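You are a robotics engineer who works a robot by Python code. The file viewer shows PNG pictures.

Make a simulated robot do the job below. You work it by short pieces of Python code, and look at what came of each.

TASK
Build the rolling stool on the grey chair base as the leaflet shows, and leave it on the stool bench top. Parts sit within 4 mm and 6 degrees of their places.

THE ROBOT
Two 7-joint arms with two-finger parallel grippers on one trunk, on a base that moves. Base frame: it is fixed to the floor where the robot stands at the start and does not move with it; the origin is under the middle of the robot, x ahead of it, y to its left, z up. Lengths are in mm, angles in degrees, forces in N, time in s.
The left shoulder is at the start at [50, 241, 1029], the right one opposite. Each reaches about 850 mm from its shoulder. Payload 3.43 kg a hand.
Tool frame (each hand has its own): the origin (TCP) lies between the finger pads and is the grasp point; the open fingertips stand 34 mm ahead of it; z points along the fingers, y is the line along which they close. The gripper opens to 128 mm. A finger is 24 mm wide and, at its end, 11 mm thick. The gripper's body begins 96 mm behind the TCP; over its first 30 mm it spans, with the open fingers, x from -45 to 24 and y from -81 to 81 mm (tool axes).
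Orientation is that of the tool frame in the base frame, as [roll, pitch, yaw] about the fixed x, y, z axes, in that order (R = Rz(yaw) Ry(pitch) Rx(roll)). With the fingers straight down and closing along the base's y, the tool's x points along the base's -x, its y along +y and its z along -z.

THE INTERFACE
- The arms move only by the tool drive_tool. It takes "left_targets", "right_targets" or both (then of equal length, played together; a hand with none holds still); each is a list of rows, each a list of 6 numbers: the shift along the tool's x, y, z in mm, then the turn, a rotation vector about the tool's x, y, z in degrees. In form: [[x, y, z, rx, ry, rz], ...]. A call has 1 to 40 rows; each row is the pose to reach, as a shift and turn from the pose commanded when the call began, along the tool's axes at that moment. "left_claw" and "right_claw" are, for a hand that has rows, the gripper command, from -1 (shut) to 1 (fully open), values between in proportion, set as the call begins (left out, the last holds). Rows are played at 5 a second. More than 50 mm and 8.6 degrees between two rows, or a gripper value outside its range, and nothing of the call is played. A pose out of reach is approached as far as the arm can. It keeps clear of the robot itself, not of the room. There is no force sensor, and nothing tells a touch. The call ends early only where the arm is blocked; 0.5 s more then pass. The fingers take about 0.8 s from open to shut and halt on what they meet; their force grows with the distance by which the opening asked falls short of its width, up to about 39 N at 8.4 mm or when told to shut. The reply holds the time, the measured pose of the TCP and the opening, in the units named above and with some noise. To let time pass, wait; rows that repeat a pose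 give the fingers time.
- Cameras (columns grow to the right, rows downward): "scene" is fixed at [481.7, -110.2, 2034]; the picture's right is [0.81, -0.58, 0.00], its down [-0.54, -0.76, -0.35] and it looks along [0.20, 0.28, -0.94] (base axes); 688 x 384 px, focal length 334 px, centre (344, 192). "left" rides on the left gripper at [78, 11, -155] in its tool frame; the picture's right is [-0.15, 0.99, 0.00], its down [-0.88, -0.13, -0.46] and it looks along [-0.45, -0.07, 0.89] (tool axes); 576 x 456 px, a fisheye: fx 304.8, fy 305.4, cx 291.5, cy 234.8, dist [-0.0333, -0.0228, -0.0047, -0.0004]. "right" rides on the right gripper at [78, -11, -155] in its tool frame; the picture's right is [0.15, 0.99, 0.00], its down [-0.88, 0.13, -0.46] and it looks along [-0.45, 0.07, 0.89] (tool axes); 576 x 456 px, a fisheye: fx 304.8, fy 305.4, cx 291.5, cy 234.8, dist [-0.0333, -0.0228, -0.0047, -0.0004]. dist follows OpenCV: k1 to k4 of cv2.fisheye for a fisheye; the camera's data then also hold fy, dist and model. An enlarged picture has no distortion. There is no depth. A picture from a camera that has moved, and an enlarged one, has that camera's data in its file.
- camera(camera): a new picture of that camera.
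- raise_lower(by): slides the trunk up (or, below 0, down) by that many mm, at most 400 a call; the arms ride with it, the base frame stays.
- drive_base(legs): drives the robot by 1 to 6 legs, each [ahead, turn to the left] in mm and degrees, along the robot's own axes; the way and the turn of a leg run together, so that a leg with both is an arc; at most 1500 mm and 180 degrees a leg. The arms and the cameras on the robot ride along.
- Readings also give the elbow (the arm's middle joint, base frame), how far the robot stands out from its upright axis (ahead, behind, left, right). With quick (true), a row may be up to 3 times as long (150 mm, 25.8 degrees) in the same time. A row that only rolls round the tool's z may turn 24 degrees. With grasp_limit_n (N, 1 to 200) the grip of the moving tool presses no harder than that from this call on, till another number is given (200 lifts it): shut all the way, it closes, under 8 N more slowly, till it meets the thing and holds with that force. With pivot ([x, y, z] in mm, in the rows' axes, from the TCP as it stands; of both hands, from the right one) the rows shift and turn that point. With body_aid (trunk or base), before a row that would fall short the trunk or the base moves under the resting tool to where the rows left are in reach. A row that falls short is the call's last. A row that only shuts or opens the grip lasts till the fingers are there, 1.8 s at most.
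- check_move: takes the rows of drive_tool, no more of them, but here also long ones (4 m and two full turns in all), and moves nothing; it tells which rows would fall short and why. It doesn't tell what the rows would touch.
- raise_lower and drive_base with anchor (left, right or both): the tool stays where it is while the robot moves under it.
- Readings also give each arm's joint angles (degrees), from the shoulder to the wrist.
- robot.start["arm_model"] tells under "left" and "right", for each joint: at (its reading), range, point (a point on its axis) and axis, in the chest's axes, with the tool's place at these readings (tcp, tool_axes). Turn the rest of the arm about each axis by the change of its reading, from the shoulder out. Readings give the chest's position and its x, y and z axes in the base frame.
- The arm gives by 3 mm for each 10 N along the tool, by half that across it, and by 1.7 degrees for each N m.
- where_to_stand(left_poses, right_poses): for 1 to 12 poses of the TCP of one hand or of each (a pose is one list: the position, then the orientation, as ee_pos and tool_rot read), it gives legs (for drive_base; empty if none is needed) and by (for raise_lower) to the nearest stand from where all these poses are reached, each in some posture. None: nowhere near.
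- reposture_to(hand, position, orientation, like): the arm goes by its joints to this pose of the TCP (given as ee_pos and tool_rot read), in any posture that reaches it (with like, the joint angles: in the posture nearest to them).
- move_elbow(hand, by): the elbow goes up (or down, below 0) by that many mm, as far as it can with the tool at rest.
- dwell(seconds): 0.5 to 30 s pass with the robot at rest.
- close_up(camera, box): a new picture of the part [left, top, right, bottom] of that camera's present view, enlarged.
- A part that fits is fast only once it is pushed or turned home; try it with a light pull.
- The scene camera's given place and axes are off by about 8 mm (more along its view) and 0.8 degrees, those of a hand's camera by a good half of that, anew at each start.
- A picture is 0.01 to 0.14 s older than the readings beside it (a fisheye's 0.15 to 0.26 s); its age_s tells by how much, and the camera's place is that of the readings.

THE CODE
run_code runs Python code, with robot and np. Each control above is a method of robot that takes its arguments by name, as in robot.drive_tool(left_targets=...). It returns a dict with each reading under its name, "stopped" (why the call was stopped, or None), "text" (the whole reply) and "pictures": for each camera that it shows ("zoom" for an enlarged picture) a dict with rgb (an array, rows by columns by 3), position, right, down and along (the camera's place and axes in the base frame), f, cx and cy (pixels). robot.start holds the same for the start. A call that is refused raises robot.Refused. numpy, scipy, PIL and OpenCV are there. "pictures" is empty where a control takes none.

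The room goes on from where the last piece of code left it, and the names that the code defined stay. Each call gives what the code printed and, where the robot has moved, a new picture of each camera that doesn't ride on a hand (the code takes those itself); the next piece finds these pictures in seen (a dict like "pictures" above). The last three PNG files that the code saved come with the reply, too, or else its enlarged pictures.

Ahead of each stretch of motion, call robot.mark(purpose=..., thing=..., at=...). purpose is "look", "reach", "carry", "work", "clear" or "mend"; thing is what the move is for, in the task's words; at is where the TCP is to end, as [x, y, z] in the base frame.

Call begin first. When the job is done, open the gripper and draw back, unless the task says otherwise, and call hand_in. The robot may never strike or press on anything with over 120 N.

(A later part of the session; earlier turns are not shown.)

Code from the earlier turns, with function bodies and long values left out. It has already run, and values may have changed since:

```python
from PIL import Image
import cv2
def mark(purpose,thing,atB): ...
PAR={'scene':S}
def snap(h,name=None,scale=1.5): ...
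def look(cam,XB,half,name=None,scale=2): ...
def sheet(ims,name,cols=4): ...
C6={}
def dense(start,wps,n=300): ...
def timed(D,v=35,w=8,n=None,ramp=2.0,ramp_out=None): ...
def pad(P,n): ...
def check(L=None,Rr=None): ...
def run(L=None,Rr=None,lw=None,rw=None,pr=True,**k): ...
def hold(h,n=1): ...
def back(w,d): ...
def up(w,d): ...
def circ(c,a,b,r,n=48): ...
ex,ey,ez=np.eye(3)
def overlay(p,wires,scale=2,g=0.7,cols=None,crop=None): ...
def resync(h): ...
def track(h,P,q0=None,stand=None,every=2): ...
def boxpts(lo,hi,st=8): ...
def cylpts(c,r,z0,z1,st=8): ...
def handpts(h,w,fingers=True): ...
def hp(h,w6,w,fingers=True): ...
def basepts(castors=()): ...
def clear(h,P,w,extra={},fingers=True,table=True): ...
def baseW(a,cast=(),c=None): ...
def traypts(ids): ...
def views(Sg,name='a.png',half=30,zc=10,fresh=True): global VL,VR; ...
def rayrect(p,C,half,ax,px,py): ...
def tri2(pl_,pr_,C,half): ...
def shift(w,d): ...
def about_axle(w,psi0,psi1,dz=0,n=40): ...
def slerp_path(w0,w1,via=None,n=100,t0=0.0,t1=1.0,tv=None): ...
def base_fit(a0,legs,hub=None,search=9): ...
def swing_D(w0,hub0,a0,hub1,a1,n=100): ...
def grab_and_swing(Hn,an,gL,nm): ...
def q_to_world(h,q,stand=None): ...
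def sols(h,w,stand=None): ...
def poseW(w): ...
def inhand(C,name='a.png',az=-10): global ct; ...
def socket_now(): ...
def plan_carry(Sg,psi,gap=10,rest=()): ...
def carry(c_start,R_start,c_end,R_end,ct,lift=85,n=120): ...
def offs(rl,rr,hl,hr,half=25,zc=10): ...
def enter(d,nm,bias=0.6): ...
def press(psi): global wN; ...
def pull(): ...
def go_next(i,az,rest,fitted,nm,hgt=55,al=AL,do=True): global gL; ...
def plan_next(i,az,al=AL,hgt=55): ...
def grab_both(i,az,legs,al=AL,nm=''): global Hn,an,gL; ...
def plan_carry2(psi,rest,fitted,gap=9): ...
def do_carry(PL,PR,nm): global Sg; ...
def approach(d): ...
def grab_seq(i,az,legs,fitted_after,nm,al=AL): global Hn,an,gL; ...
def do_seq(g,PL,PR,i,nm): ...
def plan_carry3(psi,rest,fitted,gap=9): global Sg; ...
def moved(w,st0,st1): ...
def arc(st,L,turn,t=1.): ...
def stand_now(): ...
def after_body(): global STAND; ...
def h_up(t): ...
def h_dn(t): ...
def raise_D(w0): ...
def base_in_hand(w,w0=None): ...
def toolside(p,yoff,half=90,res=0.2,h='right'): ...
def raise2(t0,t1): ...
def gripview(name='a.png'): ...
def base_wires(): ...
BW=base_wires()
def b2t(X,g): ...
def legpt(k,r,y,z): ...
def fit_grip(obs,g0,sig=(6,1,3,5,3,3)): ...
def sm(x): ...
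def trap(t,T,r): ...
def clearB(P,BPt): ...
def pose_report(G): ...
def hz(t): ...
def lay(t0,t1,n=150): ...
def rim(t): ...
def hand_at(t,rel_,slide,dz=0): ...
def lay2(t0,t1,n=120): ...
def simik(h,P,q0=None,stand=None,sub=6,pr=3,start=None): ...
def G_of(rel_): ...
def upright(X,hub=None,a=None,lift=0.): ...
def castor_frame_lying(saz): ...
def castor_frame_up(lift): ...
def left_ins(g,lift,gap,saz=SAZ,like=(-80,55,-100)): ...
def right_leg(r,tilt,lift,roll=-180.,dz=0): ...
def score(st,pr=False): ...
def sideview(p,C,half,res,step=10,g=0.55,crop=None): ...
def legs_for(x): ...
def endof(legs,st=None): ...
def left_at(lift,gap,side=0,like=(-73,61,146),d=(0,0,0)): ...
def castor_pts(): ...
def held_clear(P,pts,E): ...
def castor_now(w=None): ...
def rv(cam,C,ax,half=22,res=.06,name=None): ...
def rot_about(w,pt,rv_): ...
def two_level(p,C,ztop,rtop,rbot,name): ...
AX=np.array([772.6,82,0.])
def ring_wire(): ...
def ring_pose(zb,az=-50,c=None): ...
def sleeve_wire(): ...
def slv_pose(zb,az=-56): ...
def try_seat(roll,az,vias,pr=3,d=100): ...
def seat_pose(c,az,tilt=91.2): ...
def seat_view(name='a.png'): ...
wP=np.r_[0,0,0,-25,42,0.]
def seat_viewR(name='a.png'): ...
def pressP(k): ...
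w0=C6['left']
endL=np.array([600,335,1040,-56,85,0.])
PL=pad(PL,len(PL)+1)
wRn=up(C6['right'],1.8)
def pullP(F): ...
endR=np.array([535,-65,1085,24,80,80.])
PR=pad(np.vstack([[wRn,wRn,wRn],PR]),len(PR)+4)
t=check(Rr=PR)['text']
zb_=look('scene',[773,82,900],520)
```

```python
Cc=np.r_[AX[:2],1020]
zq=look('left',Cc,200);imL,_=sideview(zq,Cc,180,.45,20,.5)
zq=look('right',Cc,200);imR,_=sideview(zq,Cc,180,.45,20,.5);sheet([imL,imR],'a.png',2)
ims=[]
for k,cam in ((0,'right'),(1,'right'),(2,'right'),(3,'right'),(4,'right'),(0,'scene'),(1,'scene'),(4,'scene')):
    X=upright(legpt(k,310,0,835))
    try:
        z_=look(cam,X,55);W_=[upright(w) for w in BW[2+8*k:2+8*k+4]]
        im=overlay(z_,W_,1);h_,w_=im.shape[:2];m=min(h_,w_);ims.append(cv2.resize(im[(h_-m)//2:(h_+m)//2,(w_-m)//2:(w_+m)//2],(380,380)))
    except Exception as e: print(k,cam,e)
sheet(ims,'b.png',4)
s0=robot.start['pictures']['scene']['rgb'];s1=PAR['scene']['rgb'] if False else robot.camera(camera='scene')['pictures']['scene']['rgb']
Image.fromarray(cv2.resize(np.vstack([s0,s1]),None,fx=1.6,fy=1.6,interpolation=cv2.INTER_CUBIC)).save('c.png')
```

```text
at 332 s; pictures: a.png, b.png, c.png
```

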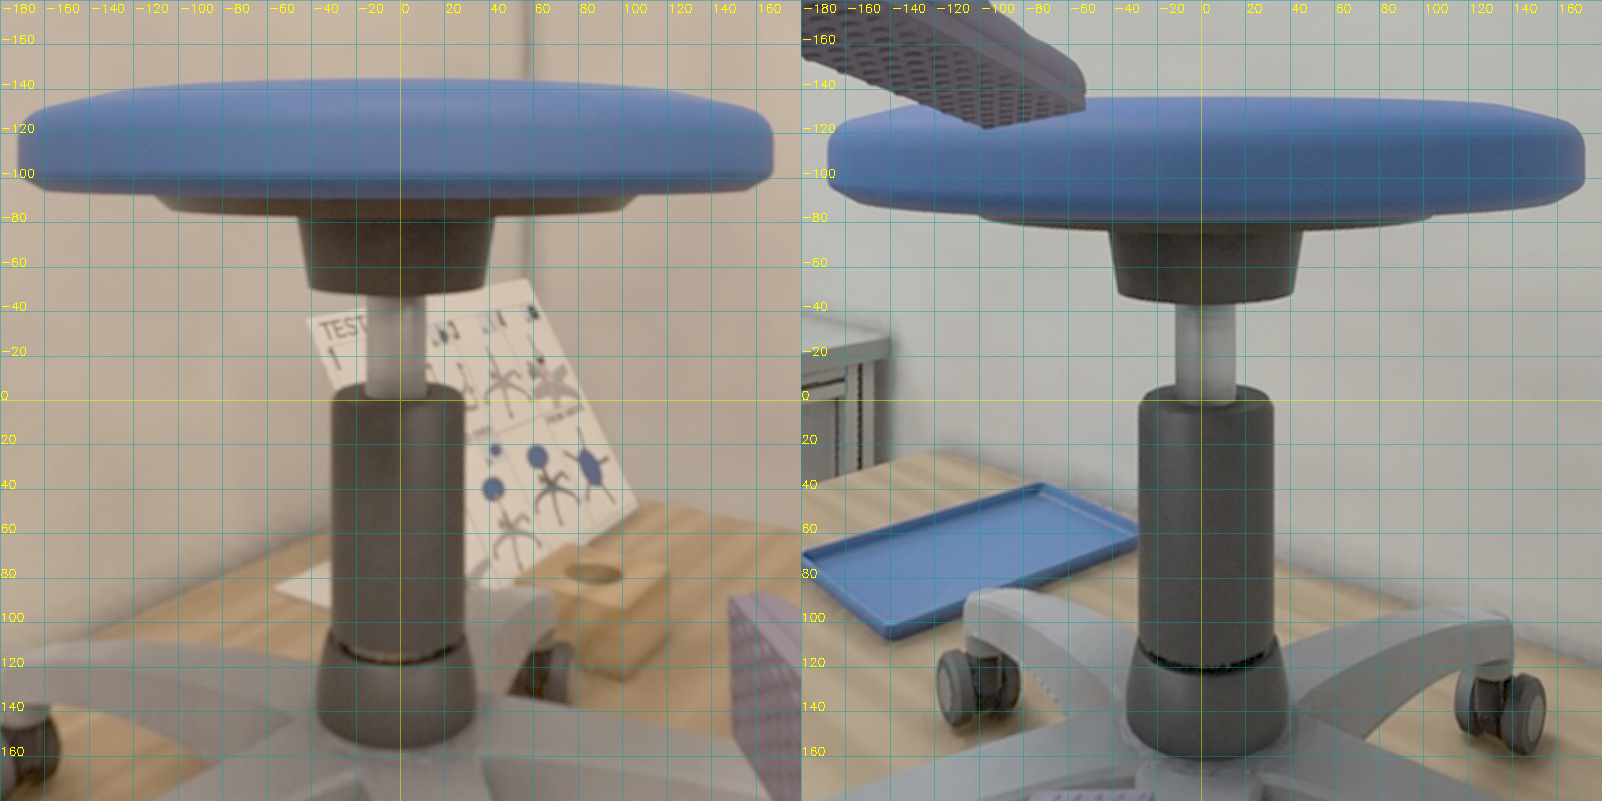

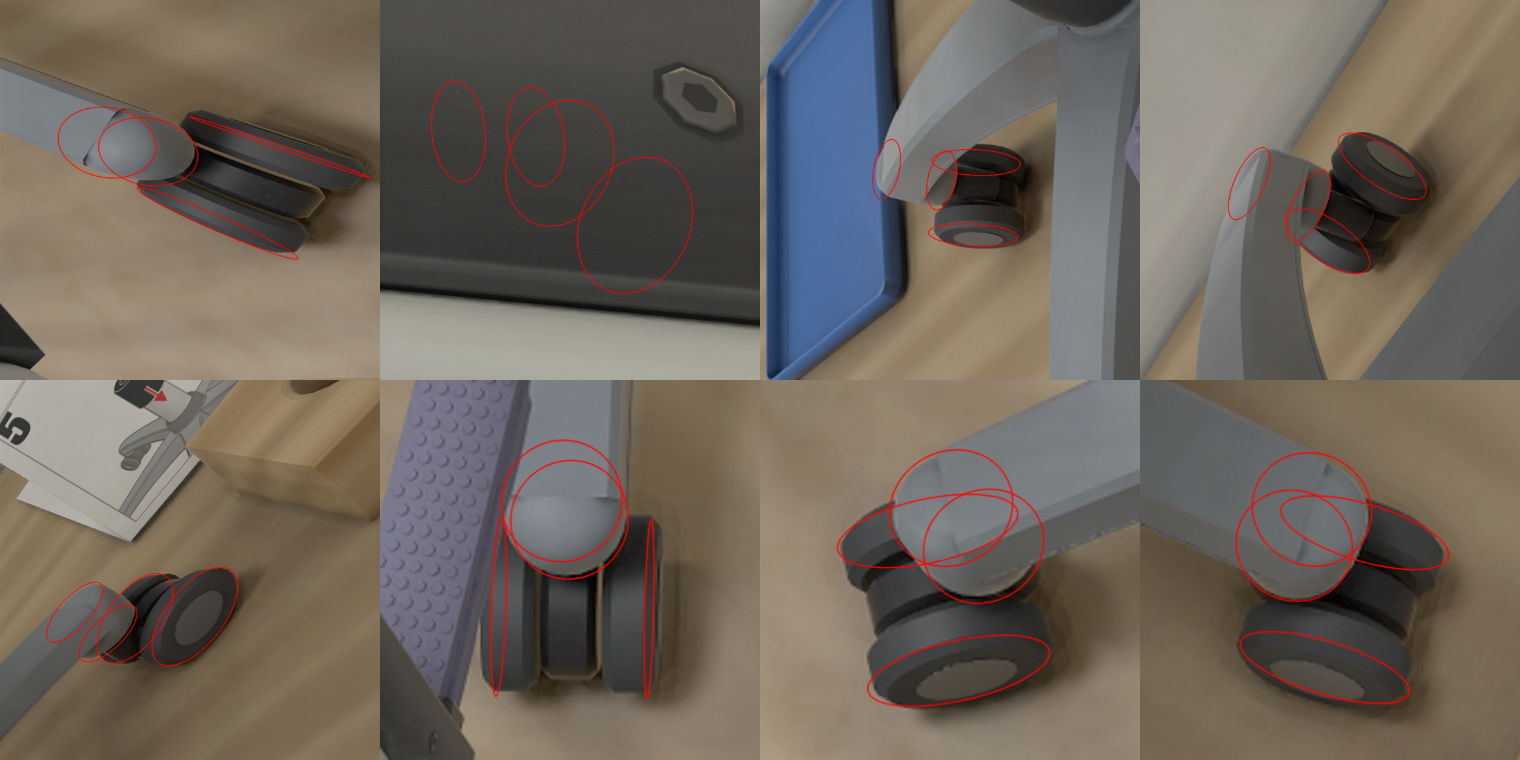

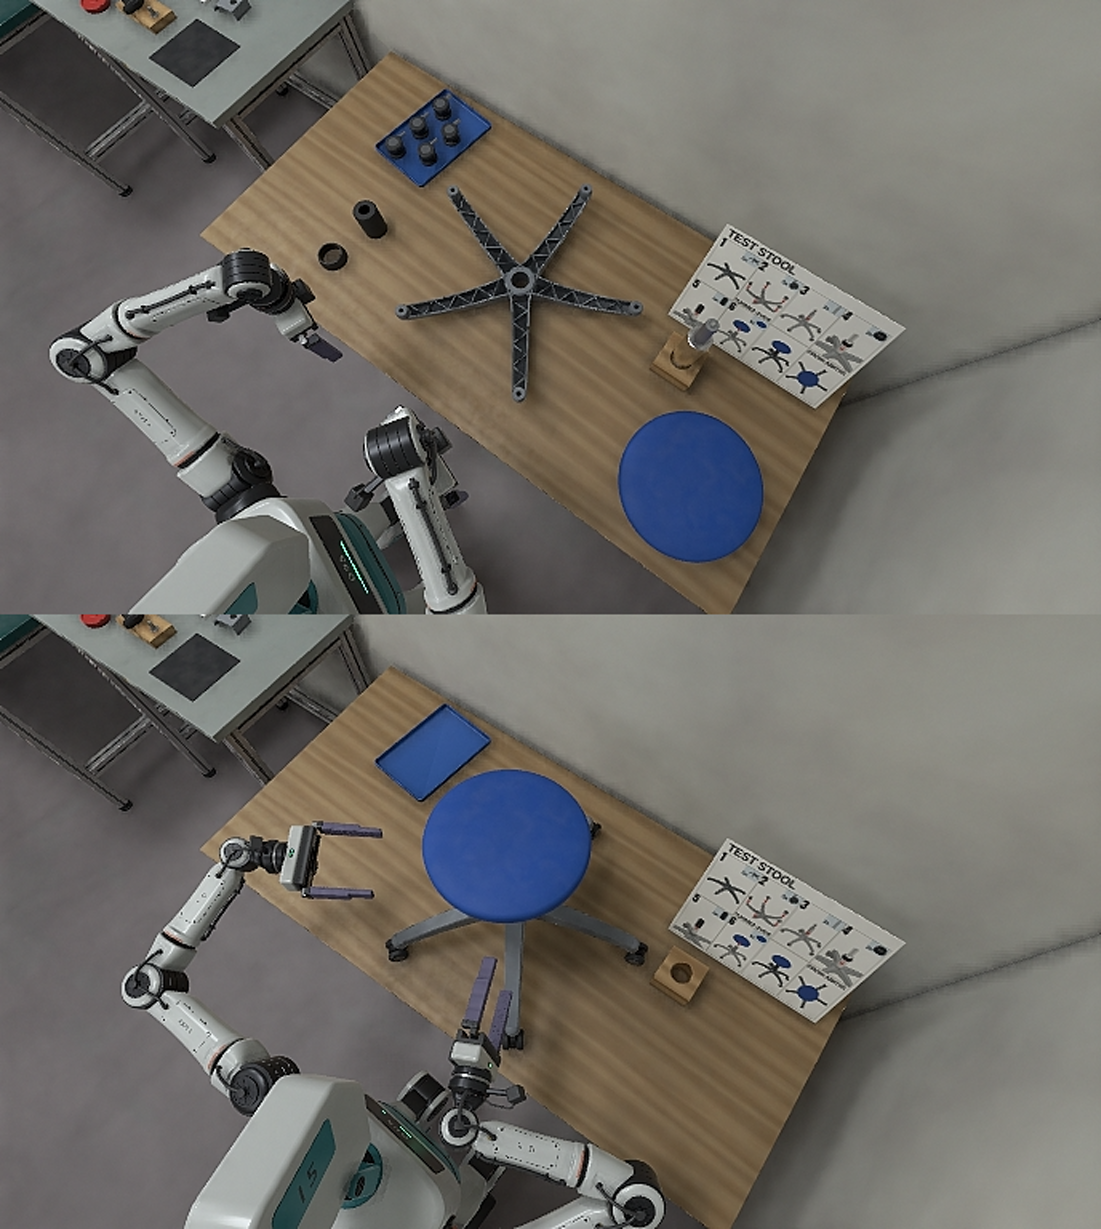

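Request:
hand_in()

```text
Handed in.
```

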